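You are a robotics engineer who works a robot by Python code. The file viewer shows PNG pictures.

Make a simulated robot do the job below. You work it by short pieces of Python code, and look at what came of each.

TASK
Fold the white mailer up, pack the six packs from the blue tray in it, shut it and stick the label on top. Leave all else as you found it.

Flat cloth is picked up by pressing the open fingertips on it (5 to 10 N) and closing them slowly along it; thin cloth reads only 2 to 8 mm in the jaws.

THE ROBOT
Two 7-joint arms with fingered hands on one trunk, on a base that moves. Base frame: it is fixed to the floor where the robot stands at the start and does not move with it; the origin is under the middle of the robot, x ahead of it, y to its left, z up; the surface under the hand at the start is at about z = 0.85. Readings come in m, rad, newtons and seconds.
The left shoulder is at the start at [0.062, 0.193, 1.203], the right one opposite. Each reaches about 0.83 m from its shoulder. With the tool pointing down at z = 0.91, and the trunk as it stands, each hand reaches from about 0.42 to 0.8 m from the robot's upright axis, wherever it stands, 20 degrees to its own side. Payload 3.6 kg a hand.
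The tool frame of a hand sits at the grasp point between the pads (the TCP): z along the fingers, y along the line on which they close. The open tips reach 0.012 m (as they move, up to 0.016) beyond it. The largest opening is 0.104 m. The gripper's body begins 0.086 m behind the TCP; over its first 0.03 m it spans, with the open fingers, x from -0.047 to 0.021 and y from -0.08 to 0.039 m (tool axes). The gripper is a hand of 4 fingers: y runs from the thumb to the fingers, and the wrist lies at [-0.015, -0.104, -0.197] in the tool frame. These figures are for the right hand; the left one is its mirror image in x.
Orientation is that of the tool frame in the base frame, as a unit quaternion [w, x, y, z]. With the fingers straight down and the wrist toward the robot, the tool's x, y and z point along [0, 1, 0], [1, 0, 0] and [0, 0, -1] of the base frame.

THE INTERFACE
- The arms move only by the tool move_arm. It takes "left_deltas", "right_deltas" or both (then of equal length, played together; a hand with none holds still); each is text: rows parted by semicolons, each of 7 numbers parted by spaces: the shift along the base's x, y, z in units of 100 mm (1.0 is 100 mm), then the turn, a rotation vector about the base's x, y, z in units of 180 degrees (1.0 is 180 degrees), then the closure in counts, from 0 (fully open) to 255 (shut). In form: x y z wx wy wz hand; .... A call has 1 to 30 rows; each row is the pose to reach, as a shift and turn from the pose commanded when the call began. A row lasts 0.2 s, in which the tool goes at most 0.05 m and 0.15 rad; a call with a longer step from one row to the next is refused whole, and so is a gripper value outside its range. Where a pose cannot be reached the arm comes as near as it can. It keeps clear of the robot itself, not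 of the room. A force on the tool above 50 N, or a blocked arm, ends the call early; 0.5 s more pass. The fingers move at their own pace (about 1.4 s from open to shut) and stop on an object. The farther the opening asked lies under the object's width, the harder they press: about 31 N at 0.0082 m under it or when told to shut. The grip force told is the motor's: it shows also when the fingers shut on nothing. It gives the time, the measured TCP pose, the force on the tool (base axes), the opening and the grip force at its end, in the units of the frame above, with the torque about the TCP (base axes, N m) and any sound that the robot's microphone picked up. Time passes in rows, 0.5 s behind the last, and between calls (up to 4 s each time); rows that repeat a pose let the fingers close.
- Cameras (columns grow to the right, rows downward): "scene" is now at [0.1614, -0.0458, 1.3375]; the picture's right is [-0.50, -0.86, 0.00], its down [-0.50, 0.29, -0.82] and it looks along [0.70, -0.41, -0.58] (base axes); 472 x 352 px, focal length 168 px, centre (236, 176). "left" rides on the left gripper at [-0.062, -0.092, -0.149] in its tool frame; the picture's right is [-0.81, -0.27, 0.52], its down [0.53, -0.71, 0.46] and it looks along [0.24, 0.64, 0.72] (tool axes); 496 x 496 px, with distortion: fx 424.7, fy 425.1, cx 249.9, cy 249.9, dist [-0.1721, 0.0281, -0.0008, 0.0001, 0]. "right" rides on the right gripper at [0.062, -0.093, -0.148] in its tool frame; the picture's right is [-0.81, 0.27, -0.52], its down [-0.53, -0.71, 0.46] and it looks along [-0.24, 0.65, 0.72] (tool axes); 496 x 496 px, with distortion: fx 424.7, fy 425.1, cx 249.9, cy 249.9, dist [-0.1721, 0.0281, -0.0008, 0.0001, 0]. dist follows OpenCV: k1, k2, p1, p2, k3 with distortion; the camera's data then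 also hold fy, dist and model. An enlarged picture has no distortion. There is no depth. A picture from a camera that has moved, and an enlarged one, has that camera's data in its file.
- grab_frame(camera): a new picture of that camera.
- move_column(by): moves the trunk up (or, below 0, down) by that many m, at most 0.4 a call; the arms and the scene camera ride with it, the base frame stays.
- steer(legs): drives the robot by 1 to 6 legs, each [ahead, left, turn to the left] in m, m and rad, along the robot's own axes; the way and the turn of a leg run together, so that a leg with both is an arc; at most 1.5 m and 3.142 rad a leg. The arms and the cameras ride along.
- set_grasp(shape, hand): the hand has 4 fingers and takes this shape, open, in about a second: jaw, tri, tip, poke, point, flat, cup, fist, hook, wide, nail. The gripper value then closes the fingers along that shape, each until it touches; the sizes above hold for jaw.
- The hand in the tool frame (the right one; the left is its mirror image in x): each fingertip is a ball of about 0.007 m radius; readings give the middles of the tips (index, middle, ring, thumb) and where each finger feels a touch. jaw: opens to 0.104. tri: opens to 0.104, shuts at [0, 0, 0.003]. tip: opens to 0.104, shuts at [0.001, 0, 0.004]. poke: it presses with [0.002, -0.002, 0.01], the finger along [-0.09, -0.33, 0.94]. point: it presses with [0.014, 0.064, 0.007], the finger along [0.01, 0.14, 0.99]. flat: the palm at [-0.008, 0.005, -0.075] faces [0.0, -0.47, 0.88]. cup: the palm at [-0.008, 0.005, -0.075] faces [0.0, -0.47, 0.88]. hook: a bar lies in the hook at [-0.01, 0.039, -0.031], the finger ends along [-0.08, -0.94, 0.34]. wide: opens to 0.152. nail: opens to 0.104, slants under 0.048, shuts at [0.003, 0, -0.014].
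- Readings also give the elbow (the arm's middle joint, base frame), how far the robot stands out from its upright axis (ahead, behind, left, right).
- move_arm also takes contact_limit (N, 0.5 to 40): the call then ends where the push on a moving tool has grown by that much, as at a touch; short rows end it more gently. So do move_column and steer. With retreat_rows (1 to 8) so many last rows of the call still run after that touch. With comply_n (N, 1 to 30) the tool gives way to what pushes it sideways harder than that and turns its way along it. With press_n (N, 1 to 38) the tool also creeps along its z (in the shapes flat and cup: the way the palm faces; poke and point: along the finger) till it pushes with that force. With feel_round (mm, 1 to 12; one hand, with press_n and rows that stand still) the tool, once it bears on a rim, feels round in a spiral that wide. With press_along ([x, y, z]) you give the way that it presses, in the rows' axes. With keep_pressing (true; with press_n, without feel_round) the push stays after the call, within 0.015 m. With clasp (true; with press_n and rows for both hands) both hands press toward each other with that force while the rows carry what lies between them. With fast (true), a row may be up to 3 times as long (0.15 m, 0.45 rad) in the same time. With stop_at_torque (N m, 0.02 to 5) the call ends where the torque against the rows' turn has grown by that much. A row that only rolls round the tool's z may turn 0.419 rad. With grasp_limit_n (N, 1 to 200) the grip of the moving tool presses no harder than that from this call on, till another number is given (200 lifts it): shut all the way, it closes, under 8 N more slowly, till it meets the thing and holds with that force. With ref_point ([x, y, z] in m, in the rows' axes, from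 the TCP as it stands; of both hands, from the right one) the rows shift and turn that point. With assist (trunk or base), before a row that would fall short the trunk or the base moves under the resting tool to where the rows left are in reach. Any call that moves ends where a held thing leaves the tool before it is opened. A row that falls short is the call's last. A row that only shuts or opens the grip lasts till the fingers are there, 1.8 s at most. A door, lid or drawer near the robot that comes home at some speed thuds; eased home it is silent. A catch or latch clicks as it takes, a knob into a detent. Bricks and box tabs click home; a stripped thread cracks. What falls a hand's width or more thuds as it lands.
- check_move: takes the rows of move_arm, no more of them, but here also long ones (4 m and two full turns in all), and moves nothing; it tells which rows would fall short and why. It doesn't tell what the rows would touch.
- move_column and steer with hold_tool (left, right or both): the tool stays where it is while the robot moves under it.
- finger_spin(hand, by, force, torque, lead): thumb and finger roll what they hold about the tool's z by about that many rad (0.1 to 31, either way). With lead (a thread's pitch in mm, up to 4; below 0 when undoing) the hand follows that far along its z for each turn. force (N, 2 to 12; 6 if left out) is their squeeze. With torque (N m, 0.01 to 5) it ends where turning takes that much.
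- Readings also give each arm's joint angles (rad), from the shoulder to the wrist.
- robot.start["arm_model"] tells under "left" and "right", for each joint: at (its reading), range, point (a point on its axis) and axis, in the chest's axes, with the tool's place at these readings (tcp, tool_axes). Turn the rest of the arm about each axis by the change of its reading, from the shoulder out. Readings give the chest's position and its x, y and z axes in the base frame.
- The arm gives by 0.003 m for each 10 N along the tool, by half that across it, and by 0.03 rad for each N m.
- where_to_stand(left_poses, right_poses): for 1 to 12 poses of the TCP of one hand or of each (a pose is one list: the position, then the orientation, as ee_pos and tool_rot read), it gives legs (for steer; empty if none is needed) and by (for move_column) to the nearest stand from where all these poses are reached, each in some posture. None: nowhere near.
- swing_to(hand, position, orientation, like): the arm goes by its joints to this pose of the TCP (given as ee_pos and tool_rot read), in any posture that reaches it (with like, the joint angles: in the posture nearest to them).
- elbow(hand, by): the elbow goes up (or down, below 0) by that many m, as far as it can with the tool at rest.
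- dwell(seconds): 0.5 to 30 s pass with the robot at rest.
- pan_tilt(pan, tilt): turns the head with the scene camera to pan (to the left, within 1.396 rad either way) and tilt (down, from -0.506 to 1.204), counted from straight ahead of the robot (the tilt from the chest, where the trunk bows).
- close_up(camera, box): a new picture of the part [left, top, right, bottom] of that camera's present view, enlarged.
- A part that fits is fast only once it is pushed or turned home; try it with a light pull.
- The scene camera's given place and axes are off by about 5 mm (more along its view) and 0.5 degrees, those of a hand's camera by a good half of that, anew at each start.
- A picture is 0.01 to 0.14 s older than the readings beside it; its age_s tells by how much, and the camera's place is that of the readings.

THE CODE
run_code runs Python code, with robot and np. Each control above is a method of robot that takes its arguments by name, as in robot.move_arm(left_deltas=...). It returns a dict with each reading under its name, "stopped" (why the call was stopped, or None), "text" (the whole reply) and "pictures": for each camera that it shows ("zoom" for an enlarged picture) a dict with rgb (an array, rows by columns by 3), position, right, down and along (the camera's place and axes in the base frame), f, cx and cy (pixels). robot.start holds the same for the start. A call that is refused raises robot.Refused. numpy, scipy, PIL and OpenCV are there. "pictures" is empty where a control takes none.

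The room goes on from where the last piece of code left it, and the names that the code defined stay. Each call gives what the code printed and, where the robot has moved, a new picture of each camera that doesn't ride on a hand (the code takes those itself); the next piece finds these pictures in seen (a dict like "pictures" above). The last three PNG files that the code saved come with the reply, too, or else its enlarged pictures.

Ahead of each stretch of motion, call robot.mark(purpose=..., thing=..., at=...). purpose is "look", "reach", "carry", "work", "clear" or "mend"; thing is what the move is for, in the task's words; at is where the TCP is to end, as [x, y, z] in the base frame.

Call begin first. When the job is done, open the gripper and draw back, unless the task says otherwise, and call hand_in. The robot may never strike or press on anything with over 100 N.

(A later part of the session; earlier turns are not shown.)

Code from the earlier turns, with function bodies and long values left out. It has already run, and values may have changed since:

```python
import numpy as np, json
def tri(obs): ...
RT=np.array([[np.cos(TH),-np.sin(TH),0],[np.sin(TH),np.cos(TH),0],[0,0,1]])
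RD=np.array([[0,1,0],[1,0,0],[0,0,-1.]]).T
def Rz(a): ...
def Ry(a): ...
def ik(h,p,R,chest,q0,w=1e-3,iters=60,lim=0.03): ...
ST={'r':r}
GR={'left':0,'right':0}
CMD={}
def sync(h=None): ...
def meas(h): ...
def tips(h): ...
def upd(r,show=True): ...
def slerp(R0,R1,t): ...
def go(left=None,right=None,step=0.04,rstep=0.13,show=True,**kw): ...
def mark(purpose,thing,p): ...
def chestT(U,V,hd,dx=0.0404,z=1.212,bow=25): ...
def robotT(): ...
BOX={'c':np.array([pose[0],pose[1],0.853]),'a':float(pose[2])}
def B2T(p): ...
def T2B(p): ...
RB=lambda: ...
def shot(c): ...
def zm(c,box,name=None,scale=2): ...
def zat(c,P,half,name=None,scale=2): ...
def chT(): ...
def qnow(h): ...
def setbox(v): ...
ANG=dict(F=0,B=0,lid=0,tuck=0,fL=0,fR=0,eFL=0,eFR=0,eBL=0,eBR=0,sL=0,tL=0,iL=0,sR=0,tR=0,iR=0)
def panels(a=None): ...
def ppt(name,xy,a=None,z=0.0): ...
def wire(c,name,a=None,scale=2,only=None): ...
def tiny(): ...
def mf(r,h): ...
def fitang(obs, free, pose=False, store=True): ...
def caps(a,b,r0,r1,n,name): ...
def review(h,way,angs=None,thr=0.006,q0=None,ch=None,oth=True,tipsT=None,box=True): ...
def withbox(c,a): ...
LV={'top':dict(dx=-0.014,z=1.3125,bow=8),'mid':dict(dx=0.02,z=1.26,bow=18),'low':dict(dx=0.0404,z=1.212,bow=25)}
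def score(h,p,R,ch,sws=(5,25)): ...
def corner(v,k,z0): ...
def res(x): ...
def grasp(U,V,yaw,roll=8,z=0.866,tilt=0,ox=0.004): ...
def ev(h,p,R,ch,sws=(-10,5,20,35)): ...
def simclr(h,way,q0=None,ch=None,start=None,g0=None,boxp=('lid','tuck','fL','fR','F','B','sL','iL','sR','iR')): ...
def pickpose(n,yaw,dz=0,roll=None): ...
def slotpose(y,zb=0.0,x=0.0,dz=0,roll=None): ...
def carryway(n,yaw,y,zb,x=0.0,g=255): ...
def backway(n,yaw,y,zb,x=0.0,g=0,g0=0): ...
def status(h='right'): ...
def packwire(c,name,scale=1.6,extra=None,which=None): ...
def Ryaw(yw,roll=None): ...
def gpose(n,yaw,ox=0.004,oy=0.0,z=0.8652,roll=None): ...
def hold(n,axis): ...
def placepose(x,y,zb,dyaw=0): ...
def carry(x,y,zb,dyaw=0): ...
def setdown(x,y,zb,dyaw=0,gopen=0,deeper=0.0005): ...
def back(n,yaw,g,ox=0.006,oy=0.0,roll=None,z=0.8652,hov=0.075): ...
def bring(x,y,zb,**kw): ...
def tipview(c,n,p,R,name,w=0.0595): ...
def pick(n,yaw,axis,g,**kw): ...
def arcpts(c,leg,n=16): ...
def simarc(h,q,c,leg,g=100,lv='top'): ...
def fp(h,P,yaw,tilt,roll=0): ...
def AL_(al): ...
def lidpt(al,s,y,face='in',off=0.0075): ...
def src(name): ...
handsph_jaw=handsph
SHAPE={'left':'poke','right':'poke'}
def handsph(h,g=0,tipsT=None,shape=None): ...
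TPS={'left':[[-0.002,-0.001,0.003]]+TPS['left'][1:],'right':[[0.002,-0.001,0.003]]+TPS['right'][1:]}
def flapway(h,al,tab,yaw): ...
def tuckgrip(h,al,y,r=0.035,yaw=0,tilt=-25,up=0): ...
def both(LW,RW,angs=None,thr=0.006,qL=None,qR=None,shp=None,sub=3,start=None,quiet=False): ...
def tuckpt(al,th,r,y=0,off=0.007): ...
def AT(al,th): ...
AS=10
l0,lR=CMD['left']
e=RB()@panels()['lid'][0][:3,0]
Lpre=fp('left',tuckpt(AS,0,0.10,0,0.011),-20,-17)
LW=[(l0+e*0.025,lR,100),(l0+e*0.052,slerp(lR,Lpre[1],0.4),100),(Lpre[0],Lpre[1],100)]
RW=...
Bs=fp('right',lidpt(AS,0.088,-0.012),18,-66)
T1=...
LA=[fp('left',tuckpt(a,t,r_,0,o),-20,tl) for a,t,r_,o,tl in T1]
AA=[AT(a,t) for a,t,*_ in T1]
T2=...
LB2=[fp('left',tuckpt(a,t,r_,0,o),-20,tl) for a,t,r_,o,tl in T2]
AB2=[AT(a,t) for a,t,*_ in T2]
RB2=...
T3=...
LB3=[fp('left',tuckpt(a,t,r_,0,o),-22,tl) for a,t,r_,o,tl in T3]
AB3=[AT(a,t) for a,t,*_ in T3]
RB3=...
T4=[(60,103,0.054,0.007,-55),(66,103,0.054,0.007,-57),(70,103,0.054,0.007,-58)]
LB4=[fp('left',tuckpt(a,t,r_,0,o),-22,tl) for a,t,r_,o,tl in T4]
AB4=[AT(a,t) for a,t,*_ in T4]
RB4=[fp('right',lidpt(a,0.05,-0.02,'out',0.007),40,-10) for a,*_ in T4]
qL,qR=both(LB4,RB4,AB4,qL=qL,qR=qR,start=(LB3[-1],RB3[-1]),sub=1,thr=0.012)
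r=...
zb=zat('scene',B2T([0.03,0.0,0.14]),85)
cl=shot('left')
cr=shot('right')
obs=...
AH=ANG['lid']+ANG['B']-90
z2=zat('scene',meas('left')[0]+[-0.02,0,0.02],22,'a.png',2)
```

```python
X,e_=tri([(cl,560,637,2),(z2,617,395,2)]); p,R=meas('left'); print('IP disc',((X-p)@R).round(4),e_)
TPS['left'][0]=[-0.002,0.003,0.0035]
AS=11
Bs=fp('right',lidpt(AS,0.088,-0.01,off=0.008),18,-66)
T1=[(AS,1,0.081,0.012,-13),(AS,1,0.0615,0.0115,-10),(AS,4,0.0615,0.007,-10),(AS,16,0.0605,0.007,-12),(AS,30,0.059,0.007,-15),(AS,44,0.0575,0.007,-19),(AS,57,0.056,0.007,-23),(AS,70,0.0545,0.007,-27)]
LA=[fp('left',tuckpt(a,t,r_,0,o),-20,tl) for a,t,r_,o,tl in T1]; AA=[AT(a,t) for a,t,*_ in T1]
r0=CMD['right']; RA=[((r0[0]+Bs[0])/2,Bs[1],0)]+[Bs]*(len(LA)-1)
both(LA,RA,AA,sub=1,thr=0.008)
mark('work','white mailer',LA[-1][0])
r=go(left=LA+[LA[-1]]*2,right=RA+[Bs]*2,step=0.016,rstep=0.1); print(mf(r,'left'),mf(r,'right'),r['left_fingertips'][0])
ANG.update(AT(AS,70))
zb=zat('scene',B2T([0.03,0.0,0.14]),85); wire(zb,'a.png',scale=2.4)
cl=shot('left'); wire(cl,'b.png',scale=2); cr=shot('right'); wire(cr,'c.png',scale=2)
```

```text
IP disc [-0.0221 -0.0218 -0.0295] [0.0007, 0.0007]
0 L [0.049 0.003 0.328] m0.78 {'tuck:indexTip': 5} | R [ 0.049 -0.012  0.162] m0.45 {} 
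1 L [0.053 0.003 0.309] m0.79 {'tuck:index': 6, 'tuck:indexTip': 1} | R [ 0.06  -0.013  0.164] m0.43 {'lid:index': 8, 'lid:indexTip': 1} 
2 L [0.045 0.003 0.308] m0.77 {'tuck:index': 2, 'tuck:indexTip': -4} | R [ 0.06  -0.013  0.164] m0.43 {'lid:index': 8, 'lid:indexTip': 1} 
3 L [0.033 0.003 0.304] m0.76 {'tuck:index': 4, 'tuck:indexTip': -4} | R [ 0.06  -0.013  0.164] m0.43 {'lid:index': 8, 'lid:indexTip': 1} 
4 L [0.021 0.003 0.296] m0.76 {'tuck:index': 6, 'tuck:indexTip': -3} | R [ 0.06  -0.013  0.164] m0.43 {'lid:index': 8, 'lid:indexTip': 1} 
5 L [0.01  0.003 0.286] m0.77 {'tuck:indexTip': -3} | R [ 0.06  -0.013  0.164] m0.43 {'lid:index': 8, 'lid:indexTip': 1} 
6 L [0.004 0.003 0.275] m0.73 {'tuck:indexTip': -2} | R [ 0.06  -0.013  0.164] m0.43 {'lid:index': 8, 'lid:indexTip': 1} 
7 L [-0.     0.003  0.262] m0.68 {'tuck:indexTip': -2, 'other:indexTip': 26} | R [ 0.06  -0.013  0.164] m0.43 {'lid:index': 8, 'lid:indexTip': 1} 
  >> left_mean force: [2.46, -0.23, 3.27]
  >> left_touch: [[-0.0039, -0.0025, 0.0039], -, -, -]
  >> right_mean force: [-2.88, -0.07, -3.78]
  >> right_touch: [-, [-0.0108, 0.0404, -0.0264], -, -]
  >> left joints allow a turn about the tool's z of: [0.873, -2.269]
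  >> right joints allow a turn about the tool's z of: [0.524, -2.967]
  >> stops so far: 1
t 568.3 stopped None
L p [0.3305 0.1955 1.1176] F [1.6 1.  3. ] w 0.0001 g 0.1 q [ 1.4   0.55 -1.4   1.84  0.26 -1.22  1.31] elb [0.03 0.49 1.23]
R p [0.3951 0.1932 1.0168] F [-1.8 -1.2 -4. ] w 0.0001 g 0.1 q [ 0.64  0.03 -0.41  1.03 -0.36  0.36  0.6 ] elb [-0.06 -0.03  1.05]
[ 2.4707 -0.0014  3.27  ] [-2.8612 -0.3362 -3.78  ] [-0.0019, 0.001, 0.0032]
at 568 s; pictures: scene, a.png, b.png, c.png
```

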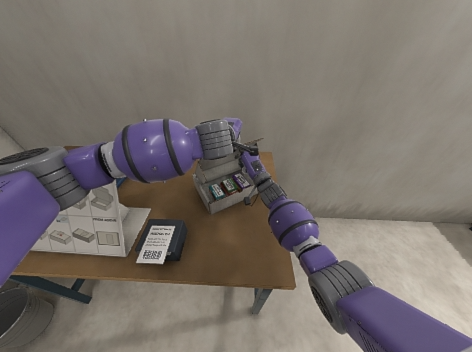

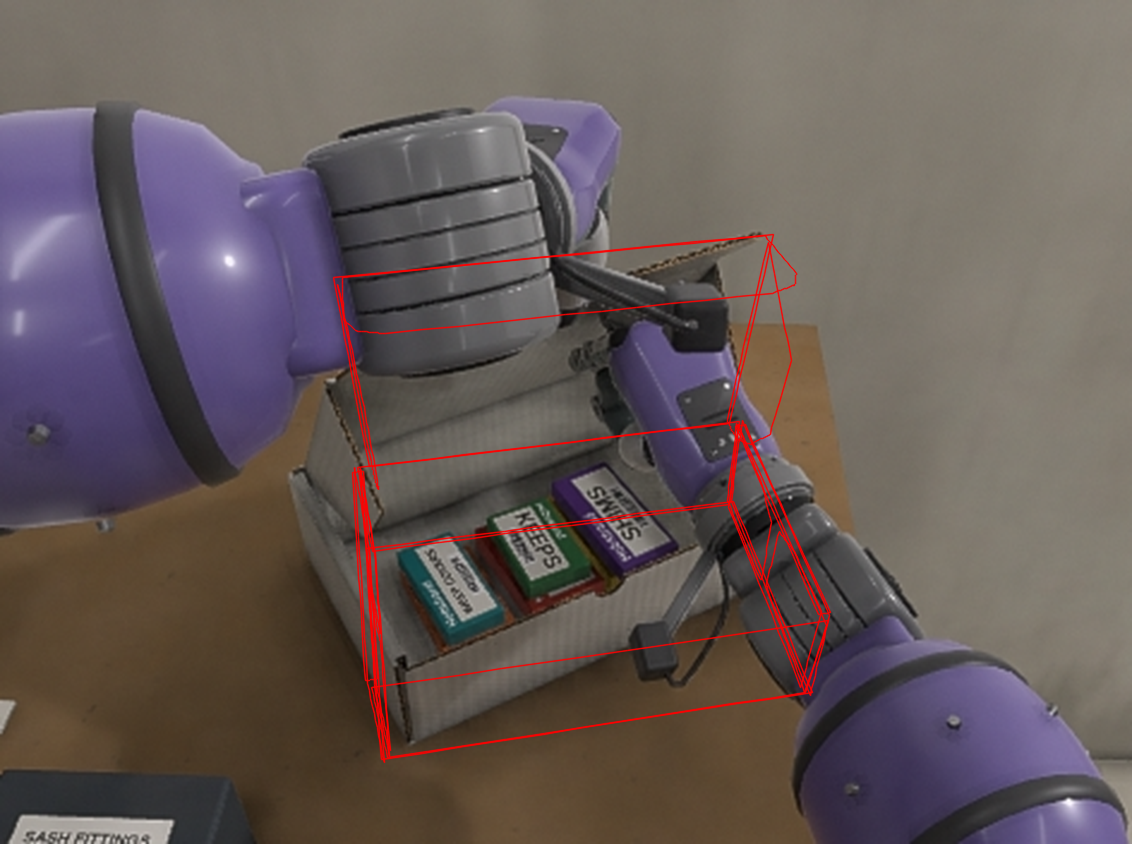

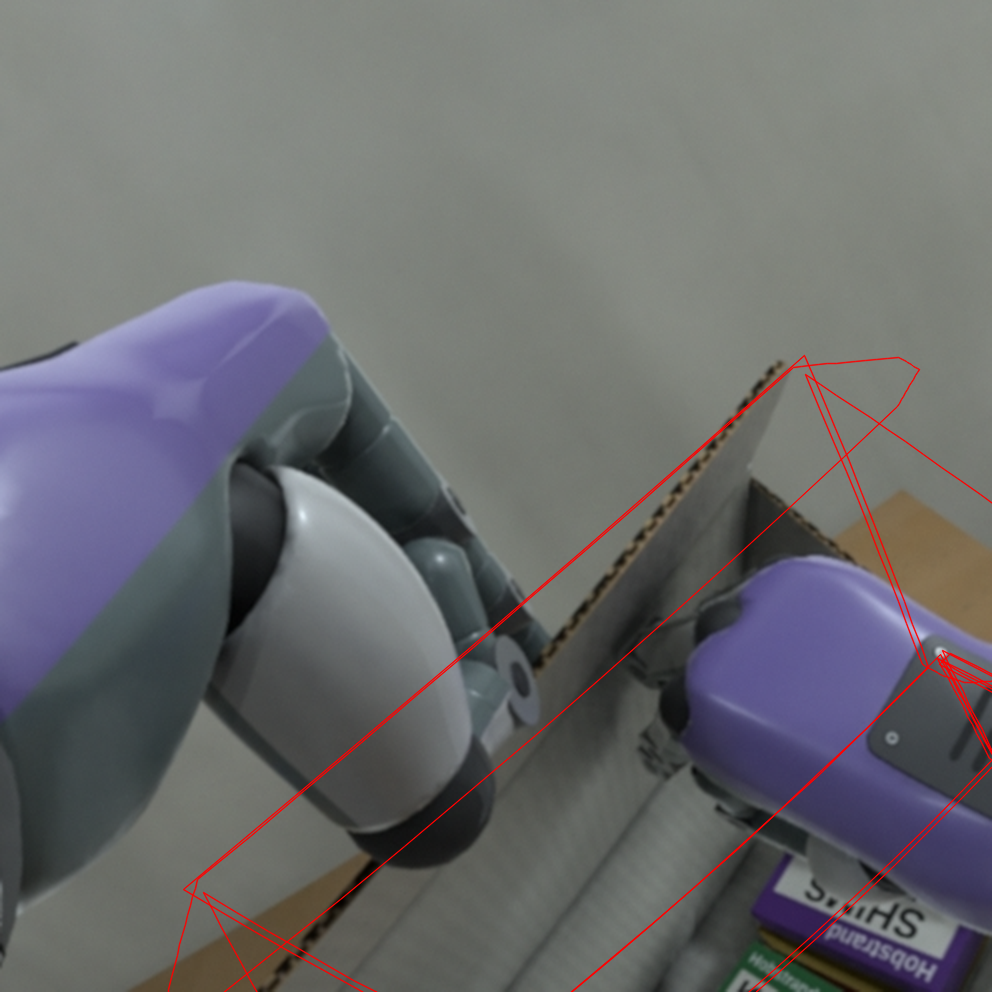

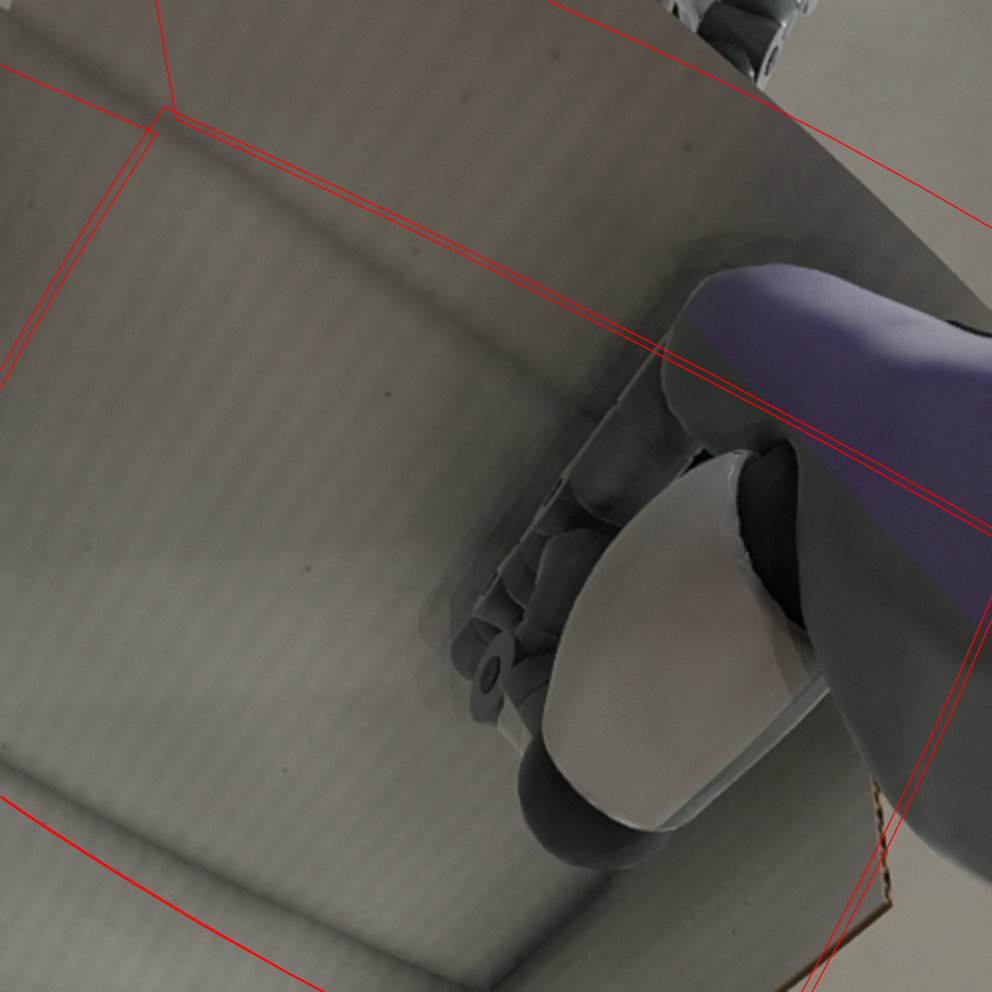

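```python
z3=zat('scene',B2T([0.03,0.08,0.08]),45,'a.png',2.4)
obs=[(zb,411,744,2.4,'sL',(-.088,.1336),-0.003),(zb,400,672,2.4,'F',(-.1652,.13),-0.003),(zb,291,473,2.4,'sL',(.088,.2135),-0.003),(zb,329,386,2.4,'fL',(.328,.1224),-0.003),(zb,382,533,2.4,'fL',(.305,.1916),-0.003),(zb,612,573,2.4,'F',(-.1652,0),0),
(cl,751,468,2,'lid',(.338,-.1254),0),(cr,891,905,2,'fR',(.305,-.1916),0),(cr,488,985,2,'lid',(.1652,-.1224),0),(cl,781,364,2,'tuck',(.405,-.105),-0.003),(zb,765,236,2.4,'tuck',(.4,-.112),-0.003)]
withbox((0.37,0.23),31); ANG.update(lid=40,tuck=22); fitang(obs,['lid','tuck'],pose=True)
AH=ANG['lid']+ANG['B']-90; print(AH,T2B(tips('left')[0]),T2B(tips('right')[0]))
M=panels()['tuck'][0]; print('L tip in tuck frame',(T2B(tips('left')[0])-M[:3,3])@M[:3,:3]-[.335,0,0])
p,R=meas('right'); M=panels()['lid'][0]
for X in(p+R@[-0.0108,0.0404,-0.0264],tips('right')[0]): print('R in lid frame',(T2B(X)-M[:3,3])@M[:3,:3]-[.1652,0,0])
print(r['right_fingertips'])
wire(zb,'b.png',scale=2.4); wire(cl,'c.png',scale=2)
```

```text
{'lid': 36.8, 'tuck': 12.5} [376.5 221.5  32.4] res px [ 2.1  8.2  2.6  4.6 16.6  5.7 22.   4.8  7.7 11.3  1.5]
35.778218581401035 [-0.0521 -0.0002  0.2622] [ 0.0029 -0.0318  0.1626]
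L tip in tuck frame [ 0.0622 -0.0002 -0.0096]
R in lid frame [ 0.1649 -0.0447 -0.0026]
R in lid frame [ 0.1193 -0.0318  0.0176]
[[0.0021, -0.0002, 0.0026], [-0.0094, -0.0034, -0.0471], [-0.0254, -0.0074, -0.0553], [0.0062, -0.0029, -0.0415]]
at 568 s; pictures: a.png, b.png, c.png
```

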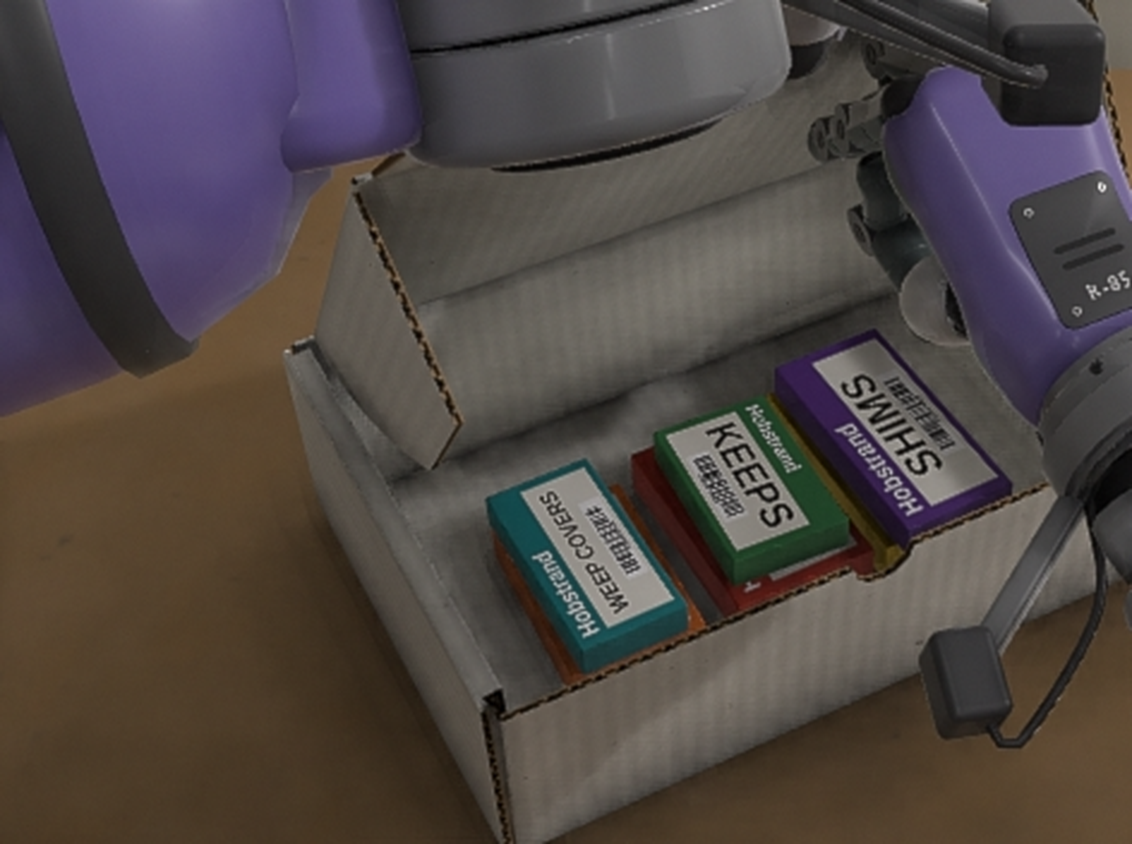

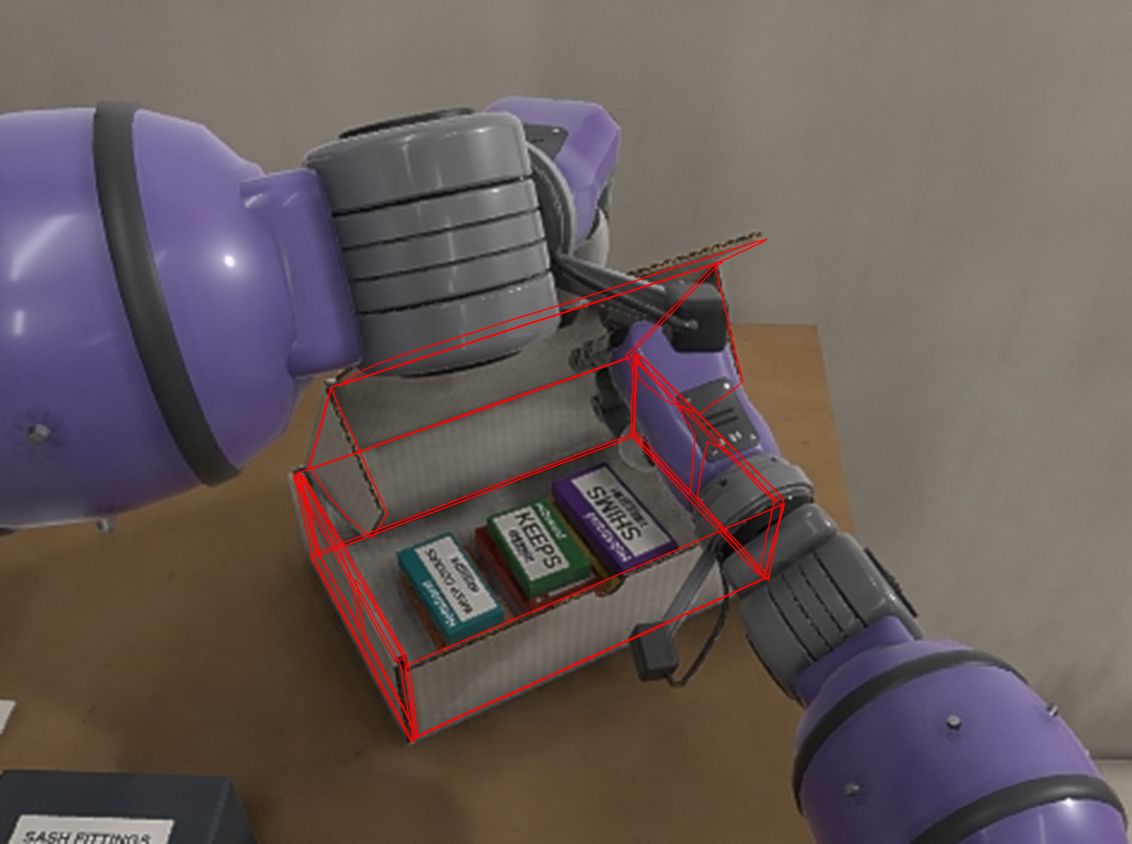

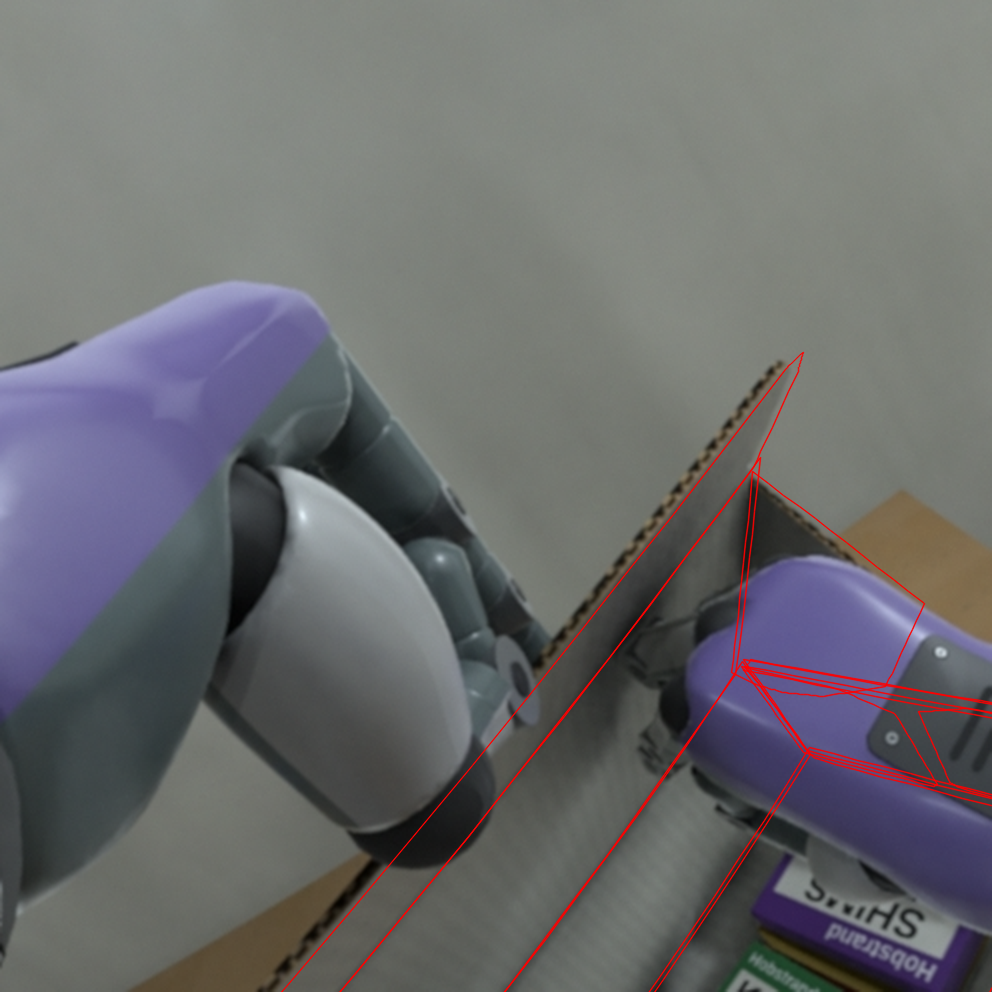

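```python
def wr(r,h):
    p,R=meas(h); F=np.array(r.get(h+'_mean force',r[h+'_contact_force']))@RT@R; T=np.array(r[h+'_wrist_torque'])@RT@R
    return F,T
rs=[ST['r']]+[upd(robot.dwell(seconds=0.5),False) for i in range(2)]
for h in('left','right'):
    Fs,Ts=zip(*[wr(x,h) for x in rs]); F=np.mean(Fs,0); T=np.mean(Ts,0)
    print(h,'F tool',F.round(2),'T',np.round(Ts,3),'nearest pt',(np.cross(F,T)/(F@F)).round(4),'box F',[mf(x,h).round(2) for x in rs])
print([x.get('right_touch') for x in rs])
zr=zm('right',[250,60,496,306],'a.png',2); zl=zm('left',[270,220,450,400],'b.png',2)
```

```text
left F tool [ 1.27  3.59 -1.42] T [[-0.035 -0.025 -0.013]
 [ 0.005 -0.027 -0.025]
 [-0.036  0.018 -0.047]] nearest pt [-0.0071  0.0041  0.0039] box F [array([ 2.33, -0.81,  3.27]), array([ 2.93, -0.07,  2.72]), array([ 3.08, -0.94,  2.7 ])]
right F tool [ 0.69 -4.66 -0.92] T [[-0.118 -0.017  0.035]
 [-0.162  0.042  0.02 ]
 [-0.134 -0.053 -0.021]] nearest pt [-0.0027  0.0052 -0.0282] box F [array([-2.81,  0.62, -3.78]), array([-2.37,  0.49, -4.22]), array([-2.96,  1.12, -3.68])]
[[None, [-0.0108, 0.0404, -0.0264], None, None], [None, [-0.0114, 0.0404, -0.0259], None, None], [None, [-0.0136, 0.0399, -0.0258], None, None]]
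at 569 s; pictures: scene, a.png, b.png
```

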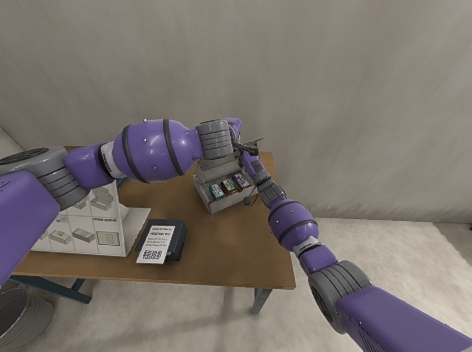

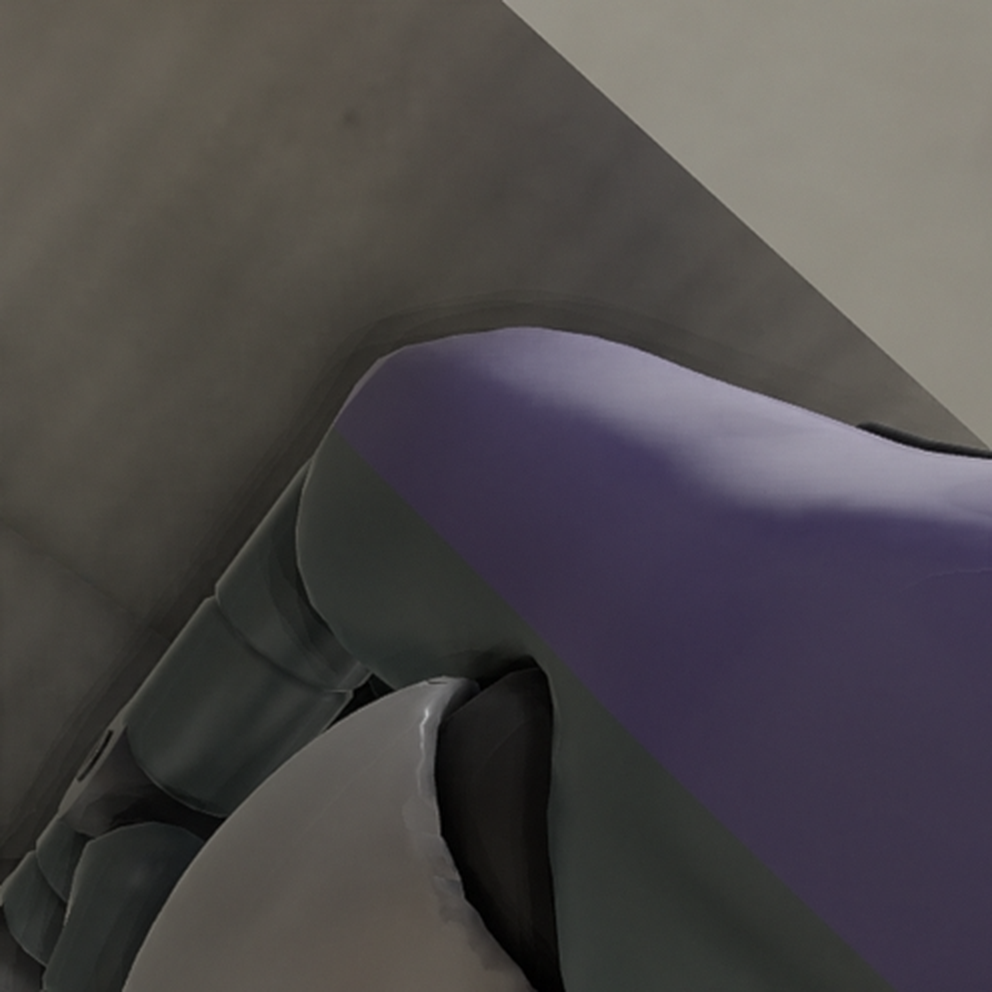

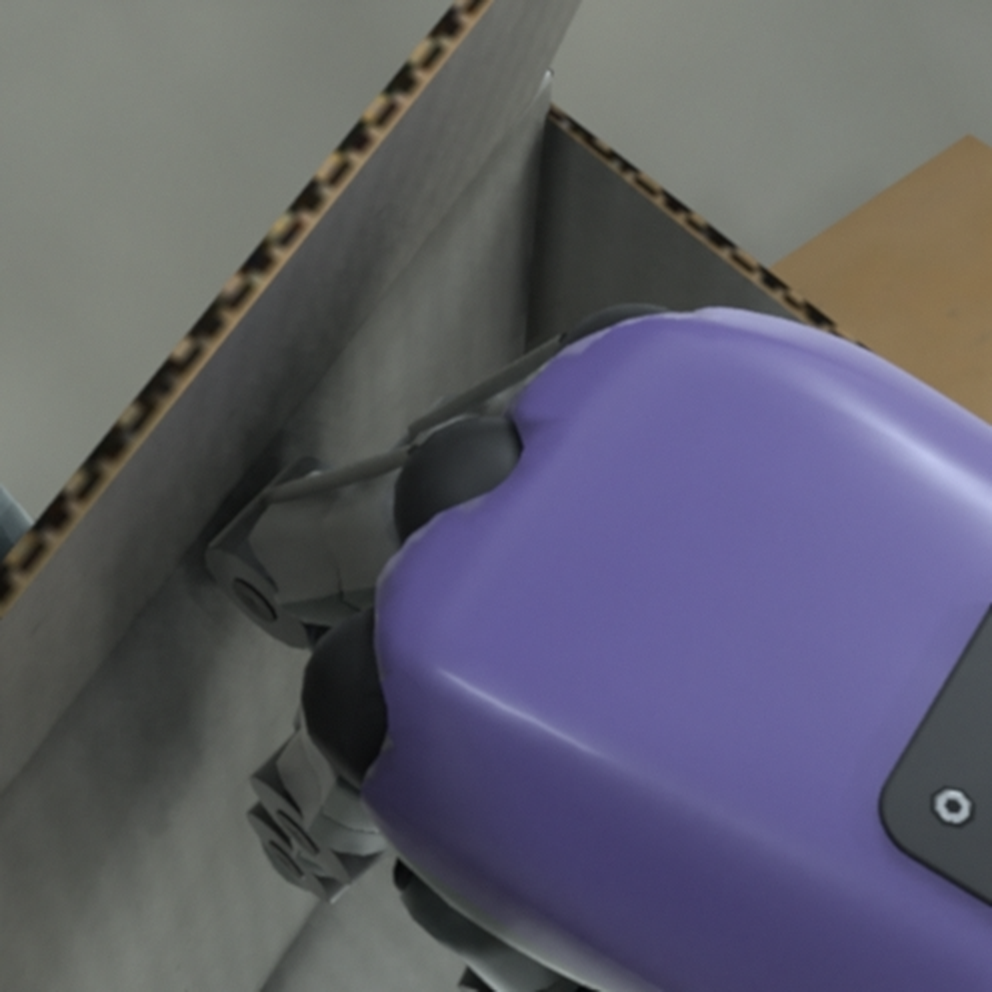

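```python
def handsph(h,g=0,tipsT=None,shape=None):
    if SHAPE[h]!='poke': return handsph_jaw(h,g,tipsT)
    S=[]
    S+=caps([0.008,0.031,-0.072],[0.004,0.013,-0.035],0.010,0.009,5,'indexP')+caps([0.004,0.013,-0.035],[0.002,0.004,-0.010],0.009,0.0075,4,'index')[1:]+[(np.array([0.002,0.0,0.003]),0.007,'indexTip')]
    S+=caps([-0.011,0.031,-0.076],[-0.011,0.031,-0.028],0.010,0.0095,5,'middleP')+caps([-0.011,0.031,-0.028],[-0.010,0.002,-0.030],0.0095,0.008,4,'middle')
    S+=caps([-0.031,0.028,-0.072],[-0.029,0.025,-0.032],0.010,0.0095,5,'ringP')+caps([-0.029,0.025,-0.032],[-0.027,-0.002,-0.037],0.0095,0.008,4,'ring')
    S+=caps([0.005,-0.004,-0.041],[0.0,-0.022,-0.024],0.007,0.0085,4,'thumb')+caps([0.0,-0.022,-0.024],[-0.006,-0.044,-0.051],0.0085,0.012,5,'thumb')[1:]+caps([-0.006,-0.044,-0.051],[-0.002,-0.026,-0.095],0.013,0.019,5,'thenar')
    for x_ in (0.008,-0.011,-0.031): S+=caps([x_,0.026,-0.079],[x_*0.7-0.005,-0.05,-0.125],0.014,0.02,7,'palm')
    S+=[(np.array([-0.015,-0.064,-0.145]),0.032,'flange'),(np.array([-0.015,-0.104,-0.197]),0.055,'wrist'),(np.array([0.066,-0.1,-0.157]),0.024,'camera')]+caps([0.0,-0.08,-0.16],[0.06,-0.105,-0.165],0.012,0.012,4,'camera')
    C=np.array([s[0] for s in S]); C[:,0]*=(1 if h=='right' else -1)
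    return C,np.array([s[1] for s in S]),[s[2] for s in S]
TPS['left'][0]=[-0.002,0.0,0.003]
sync()
l0,lR=CMD['left']; r0,rR=CMD['right']
LW=[fp('left',tuckpt(35,2,0.063,0,0.007),-39,-25),fp('left',tuckpt(26,2,0.064,0,0.007),-39,-22),fp('left',tuckpt(16,2,0.072,0.005,0.008),-40,-20),fp('left',B2T([0.045,0.07,0.345]),-42,-22),fp('left',B2T([0.07,0.17,0.335]),-46,-25),fp('left',B2T([0.09,0.23,0.31]),-48,-28)]
RW=[(r0,rR,0),fp('right',B2T([-0.025,-0.032,0.165]),-1,-66),fp('right',B2T([-0.06,-0.04,0.19]),0,-62),fp('right',B2T([-0.075,-0.045,0.245]),0,-54),fp('right',B2T([-0.06,-0.03,0.31]),0,-45),fp('right',B2T([-0.02,-0.005,0.35]),0,-36)]
AA=[AT(35,2),AT(26,2),AT(19,2),AT(19,2),AT(19,2),AT(19,2)]
qL,qR=both(LW,RW,AA,thr=0.01); print(LW[-1][0].round(3),qL.round(2),qR.round(2))
tiny()
```

```text
0 L [-0.04   0.002  0.274] m0.69 {'tuck:index': -4, 'tuck:indexTip': -6, 'tuck:thumb': 8} | R [ 0.    -0.033  0.162] m0.43 {'lid:middleP': 1, 'lid:middle': 1, 'lid:ringP': 8, 'lid:ring': 8, 'tuck:middleP': 5, 'tuck:middle': 5} 
1 L [-0.008  0.002  0.293] m0.77 {'tuck:index': 6, 'tuck:indexTip': 0, 'tuck:thumb': 8} | R [-0.027 -0.034  0.167] m0.45 {} 
2 L [0.029 0.007 0.314] m0.89 {'tuck:indexTip': 5, 'tuck:thumb': 10} | R [-0.062 -0.042  0.192] m0.57 {} 
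3 L [0.046 0.072 0.348] m0.85 {} | R [-0.077 -0.047  0.248] m0.78 {} 
4 L [0.071 0.172 0.338] m0.73 {} | R [-0.061 -0.032  0.313] m0.70 {} 
5 L [0.091 0.232 0.313] m0.73 {} | R [-0.021 -0.007  0.353] m0.74 {} 
[0.328 0.466 1.166] [ 1.44  1.25 -1.31  1.77  1.05 -0.52  0.49] [ 1.42  0.49 -1.2   1.65  0.56 -0.75  0.79]
at 569 s; pictures: none.png
```

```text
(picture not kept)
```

```python
mark('mend','white mailer',RW[-1][0])
r=go(left=LW,right=RW,step=0.035,show=False)
if not r.get('bad'):
    r=upd(robot.set_grasp(shape='jaw',hand='right'),True); GR['right']=0; SHAPE['right']='jaw'
ANG.update(AT(17,1))
zb=zat('scene',B2T([0.03,0.0,0.14]),85); wire(zb,'a.png',scale=2.4)
cl=shot('left'); wire(cl,'b.png',scale=2); cr=shot('right'); wire(cr,'c.png',scale=2)
```

```text
>> stops so far: 1
t 573.3 stopped None
L p [0.3311 0.4657 1.1671] F [ 0.1 -0.2  0.1] w 0.0001 g 0.1 q [ 1.43  1.24 -1.28  1.76  1.06 -0.53  0.47] elb [-0.11  0.64  1.28]
R p [0.3623 0.2061 1.207 ] F [-0.7 -0.1 -0.1] w 0.0949 g 0.1 q [ 1.42  0.48 -1.18  1.64  0.58 -0.75  0.77] elb [ 0.05 -0.15  1.24]
at 573 s; pictures: scene, a.png, b.png, c.png
```

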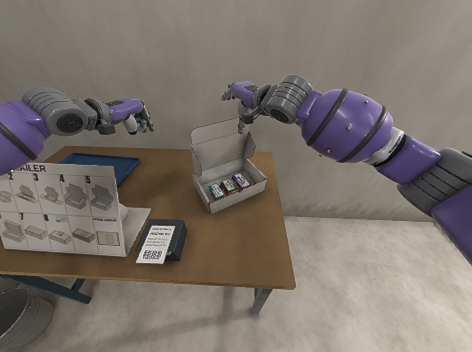

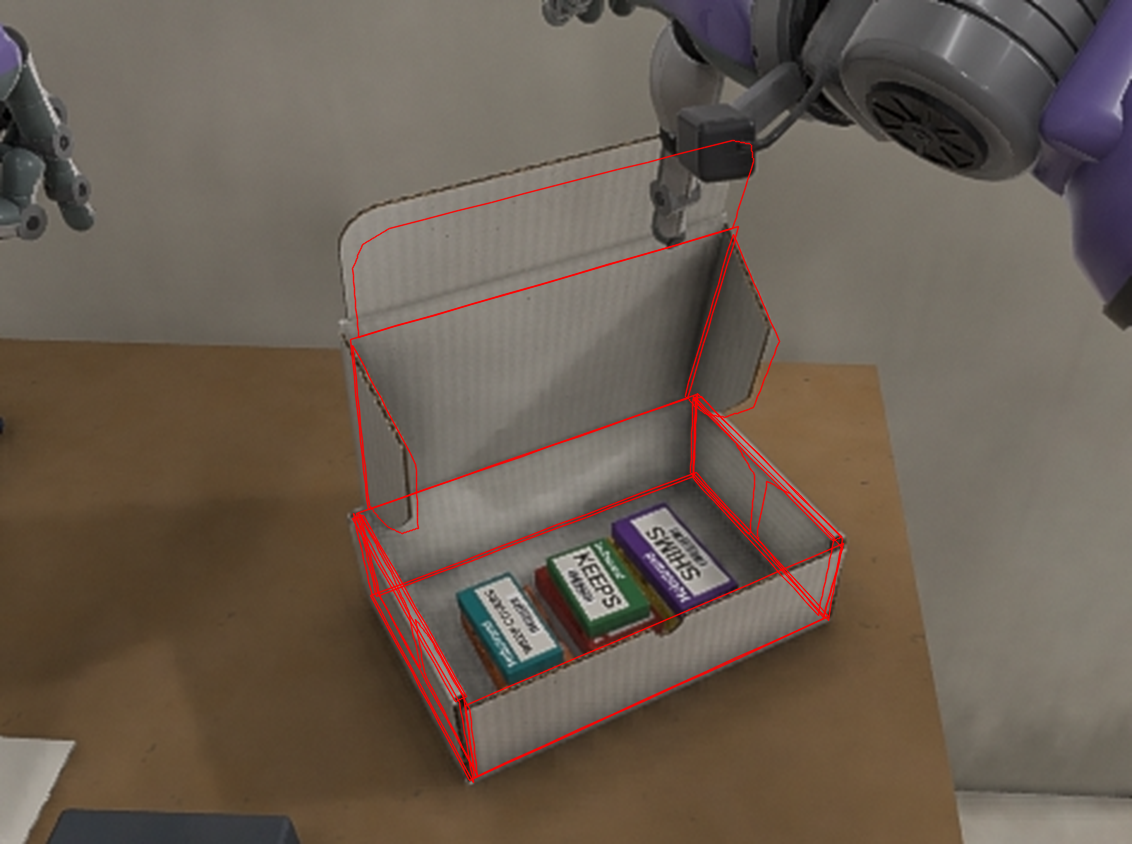

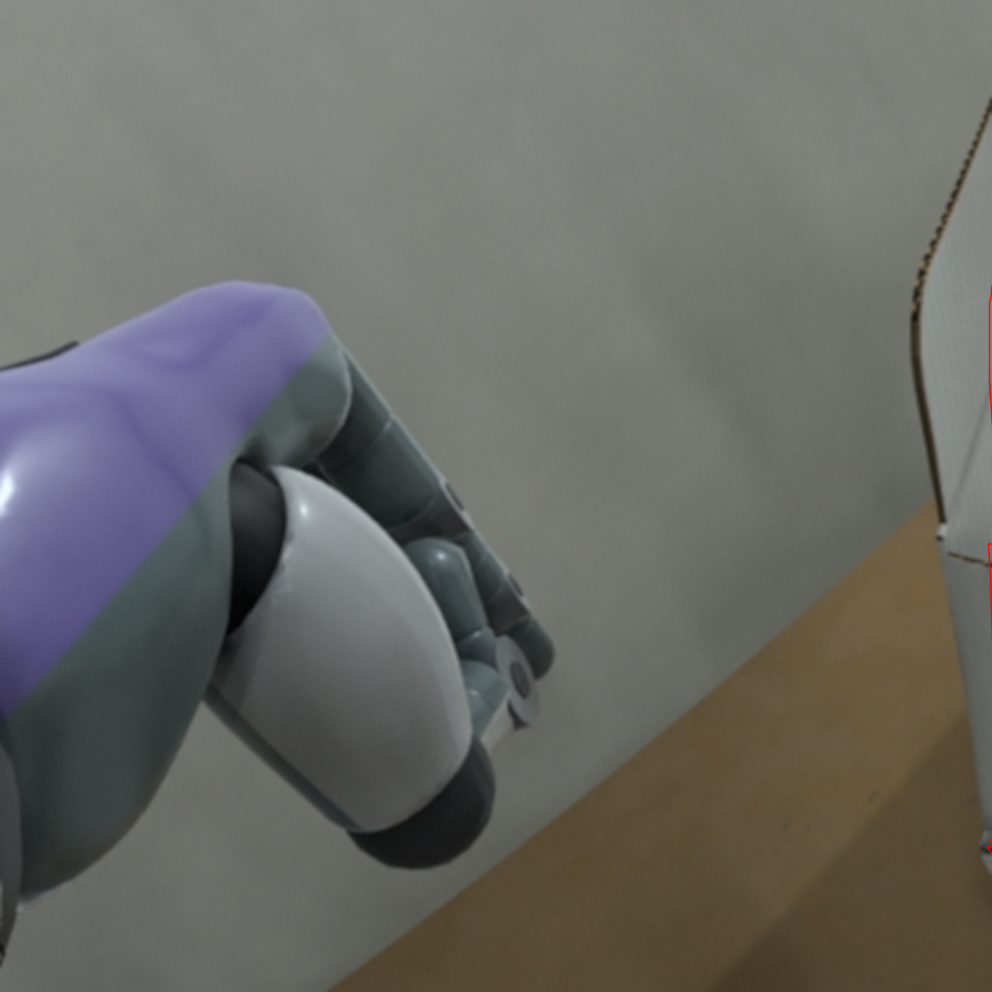

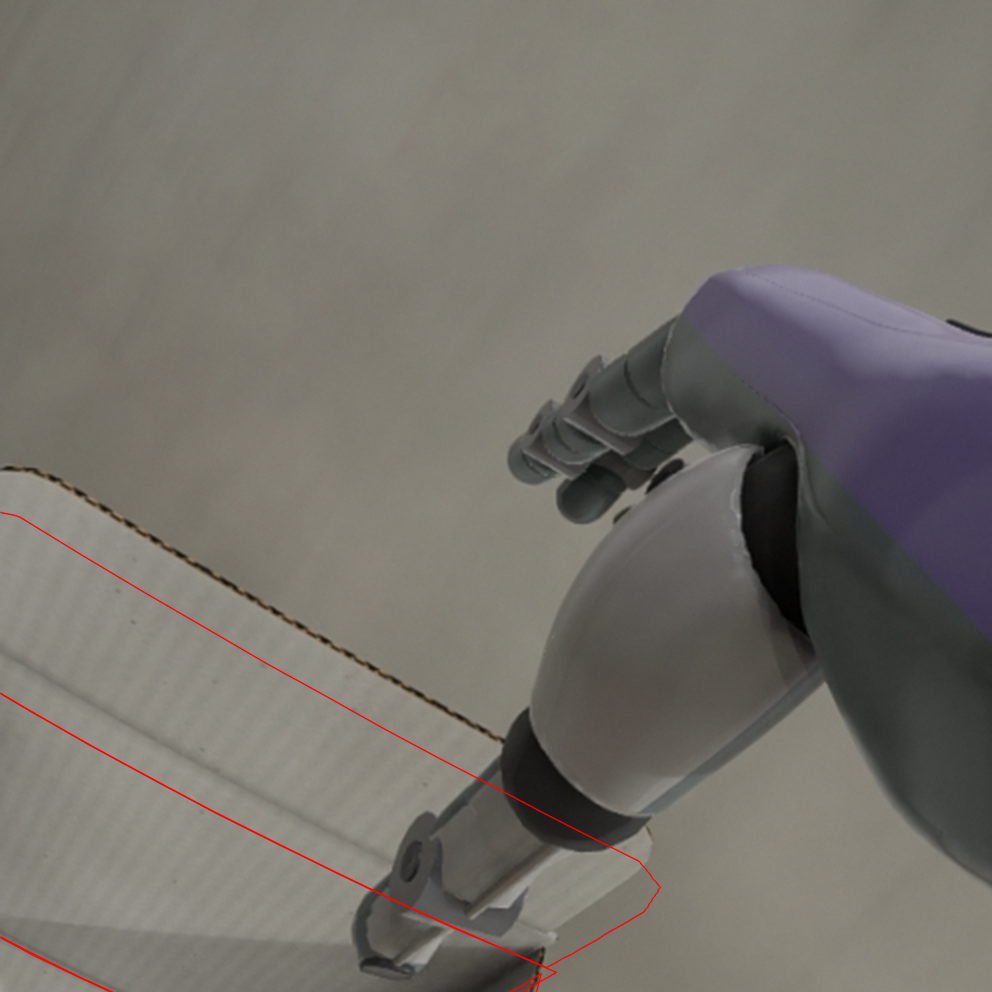

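```python
print(LV, ST['r']['trunk travel'] if 'trunk travel' in ST['r'] else [l for l in ST['r']['text'].split('\n') if 'trunk' in l])
obs=[(zb,470,783,2.4,'sL',(-.088,.1336),-0.003),(zb,829,621,2.4,'sR',(-.088,-.1336),-0.003),(zb,349,517,2.4,'sL',(.088,.2135),-0.003),(zb,345,322,2.4,'lid',(.338,.1254),0),(zb,726,216,2.4,'lid',(.338,-.1254),0),(zb,768,325,2.4,'fR',(.305,-.1916),0),(zb,407,449,2.4,'fL',(.305,.1916),0),
(cl,945,527,2,'lid',(.338,.1254),0),(cr,553,934,2,'lid',(.338,-.1254),0)]
ANG.update(AT(12,1)); fitang(obs,['lid','fR','fL'],pose=True); AH=ANG['lid']+ANG['B']-90
wire(cr,'c.png',scale=2); wire(zb,'a.png',scale=2.4)
B0=(BOX['c'][0],BOX['c'][1],BOX['a']); print(B0,AH)
def tgrip(al,th,r,tilt,y=0,yaw=0,pre=0):
    P=ppt('tuck',(.335+r,y),AT(al,th),-0.0015)-np.array([0,0,pre]); R=RB()@Rz(yaw)@Ry(tilt)@RD
    return P-R@np.array([0,0,0.003]),R
c=robotT(); RG=0.028
for lv,B1 in (('top',(0.372,0.18,8)),('top',(0.372,0.2,12)),(None,(0.372,0.21,4))):
    ch=chT() if lv else chestT(*c)
    print('---',lv,B1); q,_=ik('right',*meas('right'),ch,qnow('right'))
    setbox(B0); W=[(*tgrip(AH,1,RG+0.055,-35),90),(*tgrip(AH,1,RG,-35),250)]; q=review('right',W,None,q0=q,ch=ch,oth=False,box=False)
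    setbox(B1); tab=[(4,0,-35),(4,15,-55),(4,40,-75),(4,70,-78),(2,105,-80)]
    W=[(*tgrip(a,t,RG,tl),250) for a,t,tl in tab]; q=review('right',W,[AT(a,t) for a,t,_ in tab],q0=q,ch=ch,oth=False,thr=0.002); print(q.round(2))
setbox(B0)
```

```text
{'top': {'dx': -0.014, 'z': 1.3125, 'bow': 8}, 'mid': {'dx': 0.02, 'z': 1.26, 'bow': 18}, 'low': {'dx': 0.0404, 'z': 1.212, 'bow': 25}} ['trunk travel left (down, up): [-0.532, 0.004]']
{'lid': 13.9, 'fR': 92.9, 'fL': 95.0} [376.3 222.7  33.2] res px [ 2.8  4.5  3.4 11.8  8.4  1.7  2.9  2.1 11.8]
(np.float64(0.37631631000197563), np.float64(0.22271249590769546), np.float64(33.157522383072276)) 12.823602079974677
--- top (0.372, 0.18, 8)
0 [ 0.029 -0.     0.326] m0.74  {}
1 [ 0.042 -0.     0.272] m0.69  {}
0 [0.073 0.    0.277] m0.59  {'tuck:indexP': -4, 'tuck:index': -1, 'tuck:indexTip': -1, 'tuck:middle': 0, 'tuck:middleTip': -1, 'tuck:ringP': -1, 'tuck:ring': -1, 'tuck:ringTip': -2, 'tuck:thumbTip': -1}
1 [ 0.065 -0.     0.275] m0.60  {'tuck:indexP': -5, 'tuck:index': -4, 'tuck:indexTip': -1, 'tuck:middle': -1, 'tuck:middleTip': -1, 'tuck:ringP': -3, 'tuck:ring': -2, 'tuck:ringTip': -3, 'tuck:thumbTip': -1}
2 [0.054 0.    0.267] m0.54  {'tuck:indexP': -4, 'tuck:index': -1, 'tuck:indexTip': -1, 'tuck:middle': 0, 'tuck:middleTip': -1, 'tuck:ringP': -1, 'tuck:ring': -1, 'tuck:ringTip': -2, 'tuck:thumbTip': -1}
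3 [ 0.046 -0.     0.255] m0.54  {'tuck:indexTip': 0, 'tuck:middleTip': 0, 'tuck:ringTip': 0, 'tuck:thumbTip': 0}
4 [ 0.052 -0.     0.239] m0.50  {'tuck:indexTip': -2, 'tuck:middleTip': -2, 'tuck:ringTip': 1, 'tuck:thumb': -10, 'tuck:thumbTip': 0}
[ 0.92  0.1  -1.09  0.95 -1.7  -0.88  2.34]
--- top (0.372, 0.2, 12)
0 [ 0.029 -0.     0.326] m0.74  {}
1 [ 0.042 -0.     0.272] m0.69  {}
0 [ 0.073 -0.     0.277] m0.55  {'tuck:indexP': -4, 'tuck:index': -1, 'tuck:indexTip': -1, 'tuck:middle': 0, 'tuck:middleTip': -1, 'tuck:ringP': -1, 'tuck:ring': -1, 'tuck:ringTip': -2, 'tuck:thumbTip': -1}
1 [0.065 0.    0.275] m0.57  {'tuck:indexP': -5, 'tuck:index': -4, 'tuck:indexTip': -1, 'tuck:middle': -1, 'tuck:middleTip': -1, 'tuck:ringP': -3, 'tuck:ring': -2, 'tuck:ringTip': -3, 'tuck:thumbTip': -1}
2 [ 0.054 -0.     0.267] m0.50  {'tuck:indexP': -4, 'tuck:index': -1, 'tuck:indexTip': -1, 'tuck:middle': 0, 'tuck:middleTip': -1, 'tuck:ringP': -1, 'tuck:ring': -1, 'tuck:ringTip': -2, 'tuck:thumbTip': -1}
3 [0.046 0.    0.255] m0.50  {'tuck:indexTip': 0, 'tuck:middleTip': 0, 'tuck:ringTip': 0, 'tuck:thumbTip': 0}
4 [0.052 0.    0.239] m0.46  {'tuck:indexTip': -2, 'tuck:middleTip': -2, 'tuck:ringTip': 1, 'tuck:thumb': -10, 'tuck:thumbTip': 0}
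[ 0.92  0.05 -1.06  0.9  -1.8  -0.83  2.43]
--- None (0.372, 0.21, 4)
0 [ 0.029 -0.     0.326] m0.78  {}
1 [ 0.042 -0.     0.272] m0.76  {}
0 [ 0.073 -0.     0.277] m0.58  {'tuck:indexP': -4, 'tuck:index': -1, 'tuck:indexTip': -1, 'tuck:middle': 0, 'tuck:middleTip': -1, 'tuck:ringP': -1, 'tuck:ring': -1, 'tuck:ringTip': -2, 'tuck:thumbTip': -1}
1 [0.065 0.    0.275] m0.65  {'tuck:indexP': -5, 'tuck:index': -4, 'tuck:indexTip': -1, 'tuck:middle': -1, 'tuck:middleTip': -1, 'tuck:ringP': -3, 'tuck:ring': -2, 'tuck:ringTip': -3, 'tuck:thumbTip': -1}
2 [0.054 0.    0.267] m0.66  {'tuck:indexP': -4, 'tuck:index': -1, 'tuck:indexTip': -1, 'tuck:middle': 0, 'tuck:middleTip': -1, 'tuck:ringP': -1, 'tuck:ring': -1, 'tuck:ringTip': -2, 'tuck:thumbTip': -1}
3 [ 0.046 -0.     0.255] m0.67  {'tuck:indexTip': 0, 'tuck:middleTip': 0, 'tuck:ringTip': 0, 'tuck:thumbTip': 0}
4 [0.052 0.    0.239] m0.65  {'tuck:indexTip': -2, 'tuck:middleTip': -2, 'tuck:ringTip': 1, 'tuck:thumb': -10, 'tuck:thumbTip': 0}
[ 1.41  0.25 -1.34  1.49 -1.09 -1.15  1.78]
at 573 s; pictures: c.png, a.png
```

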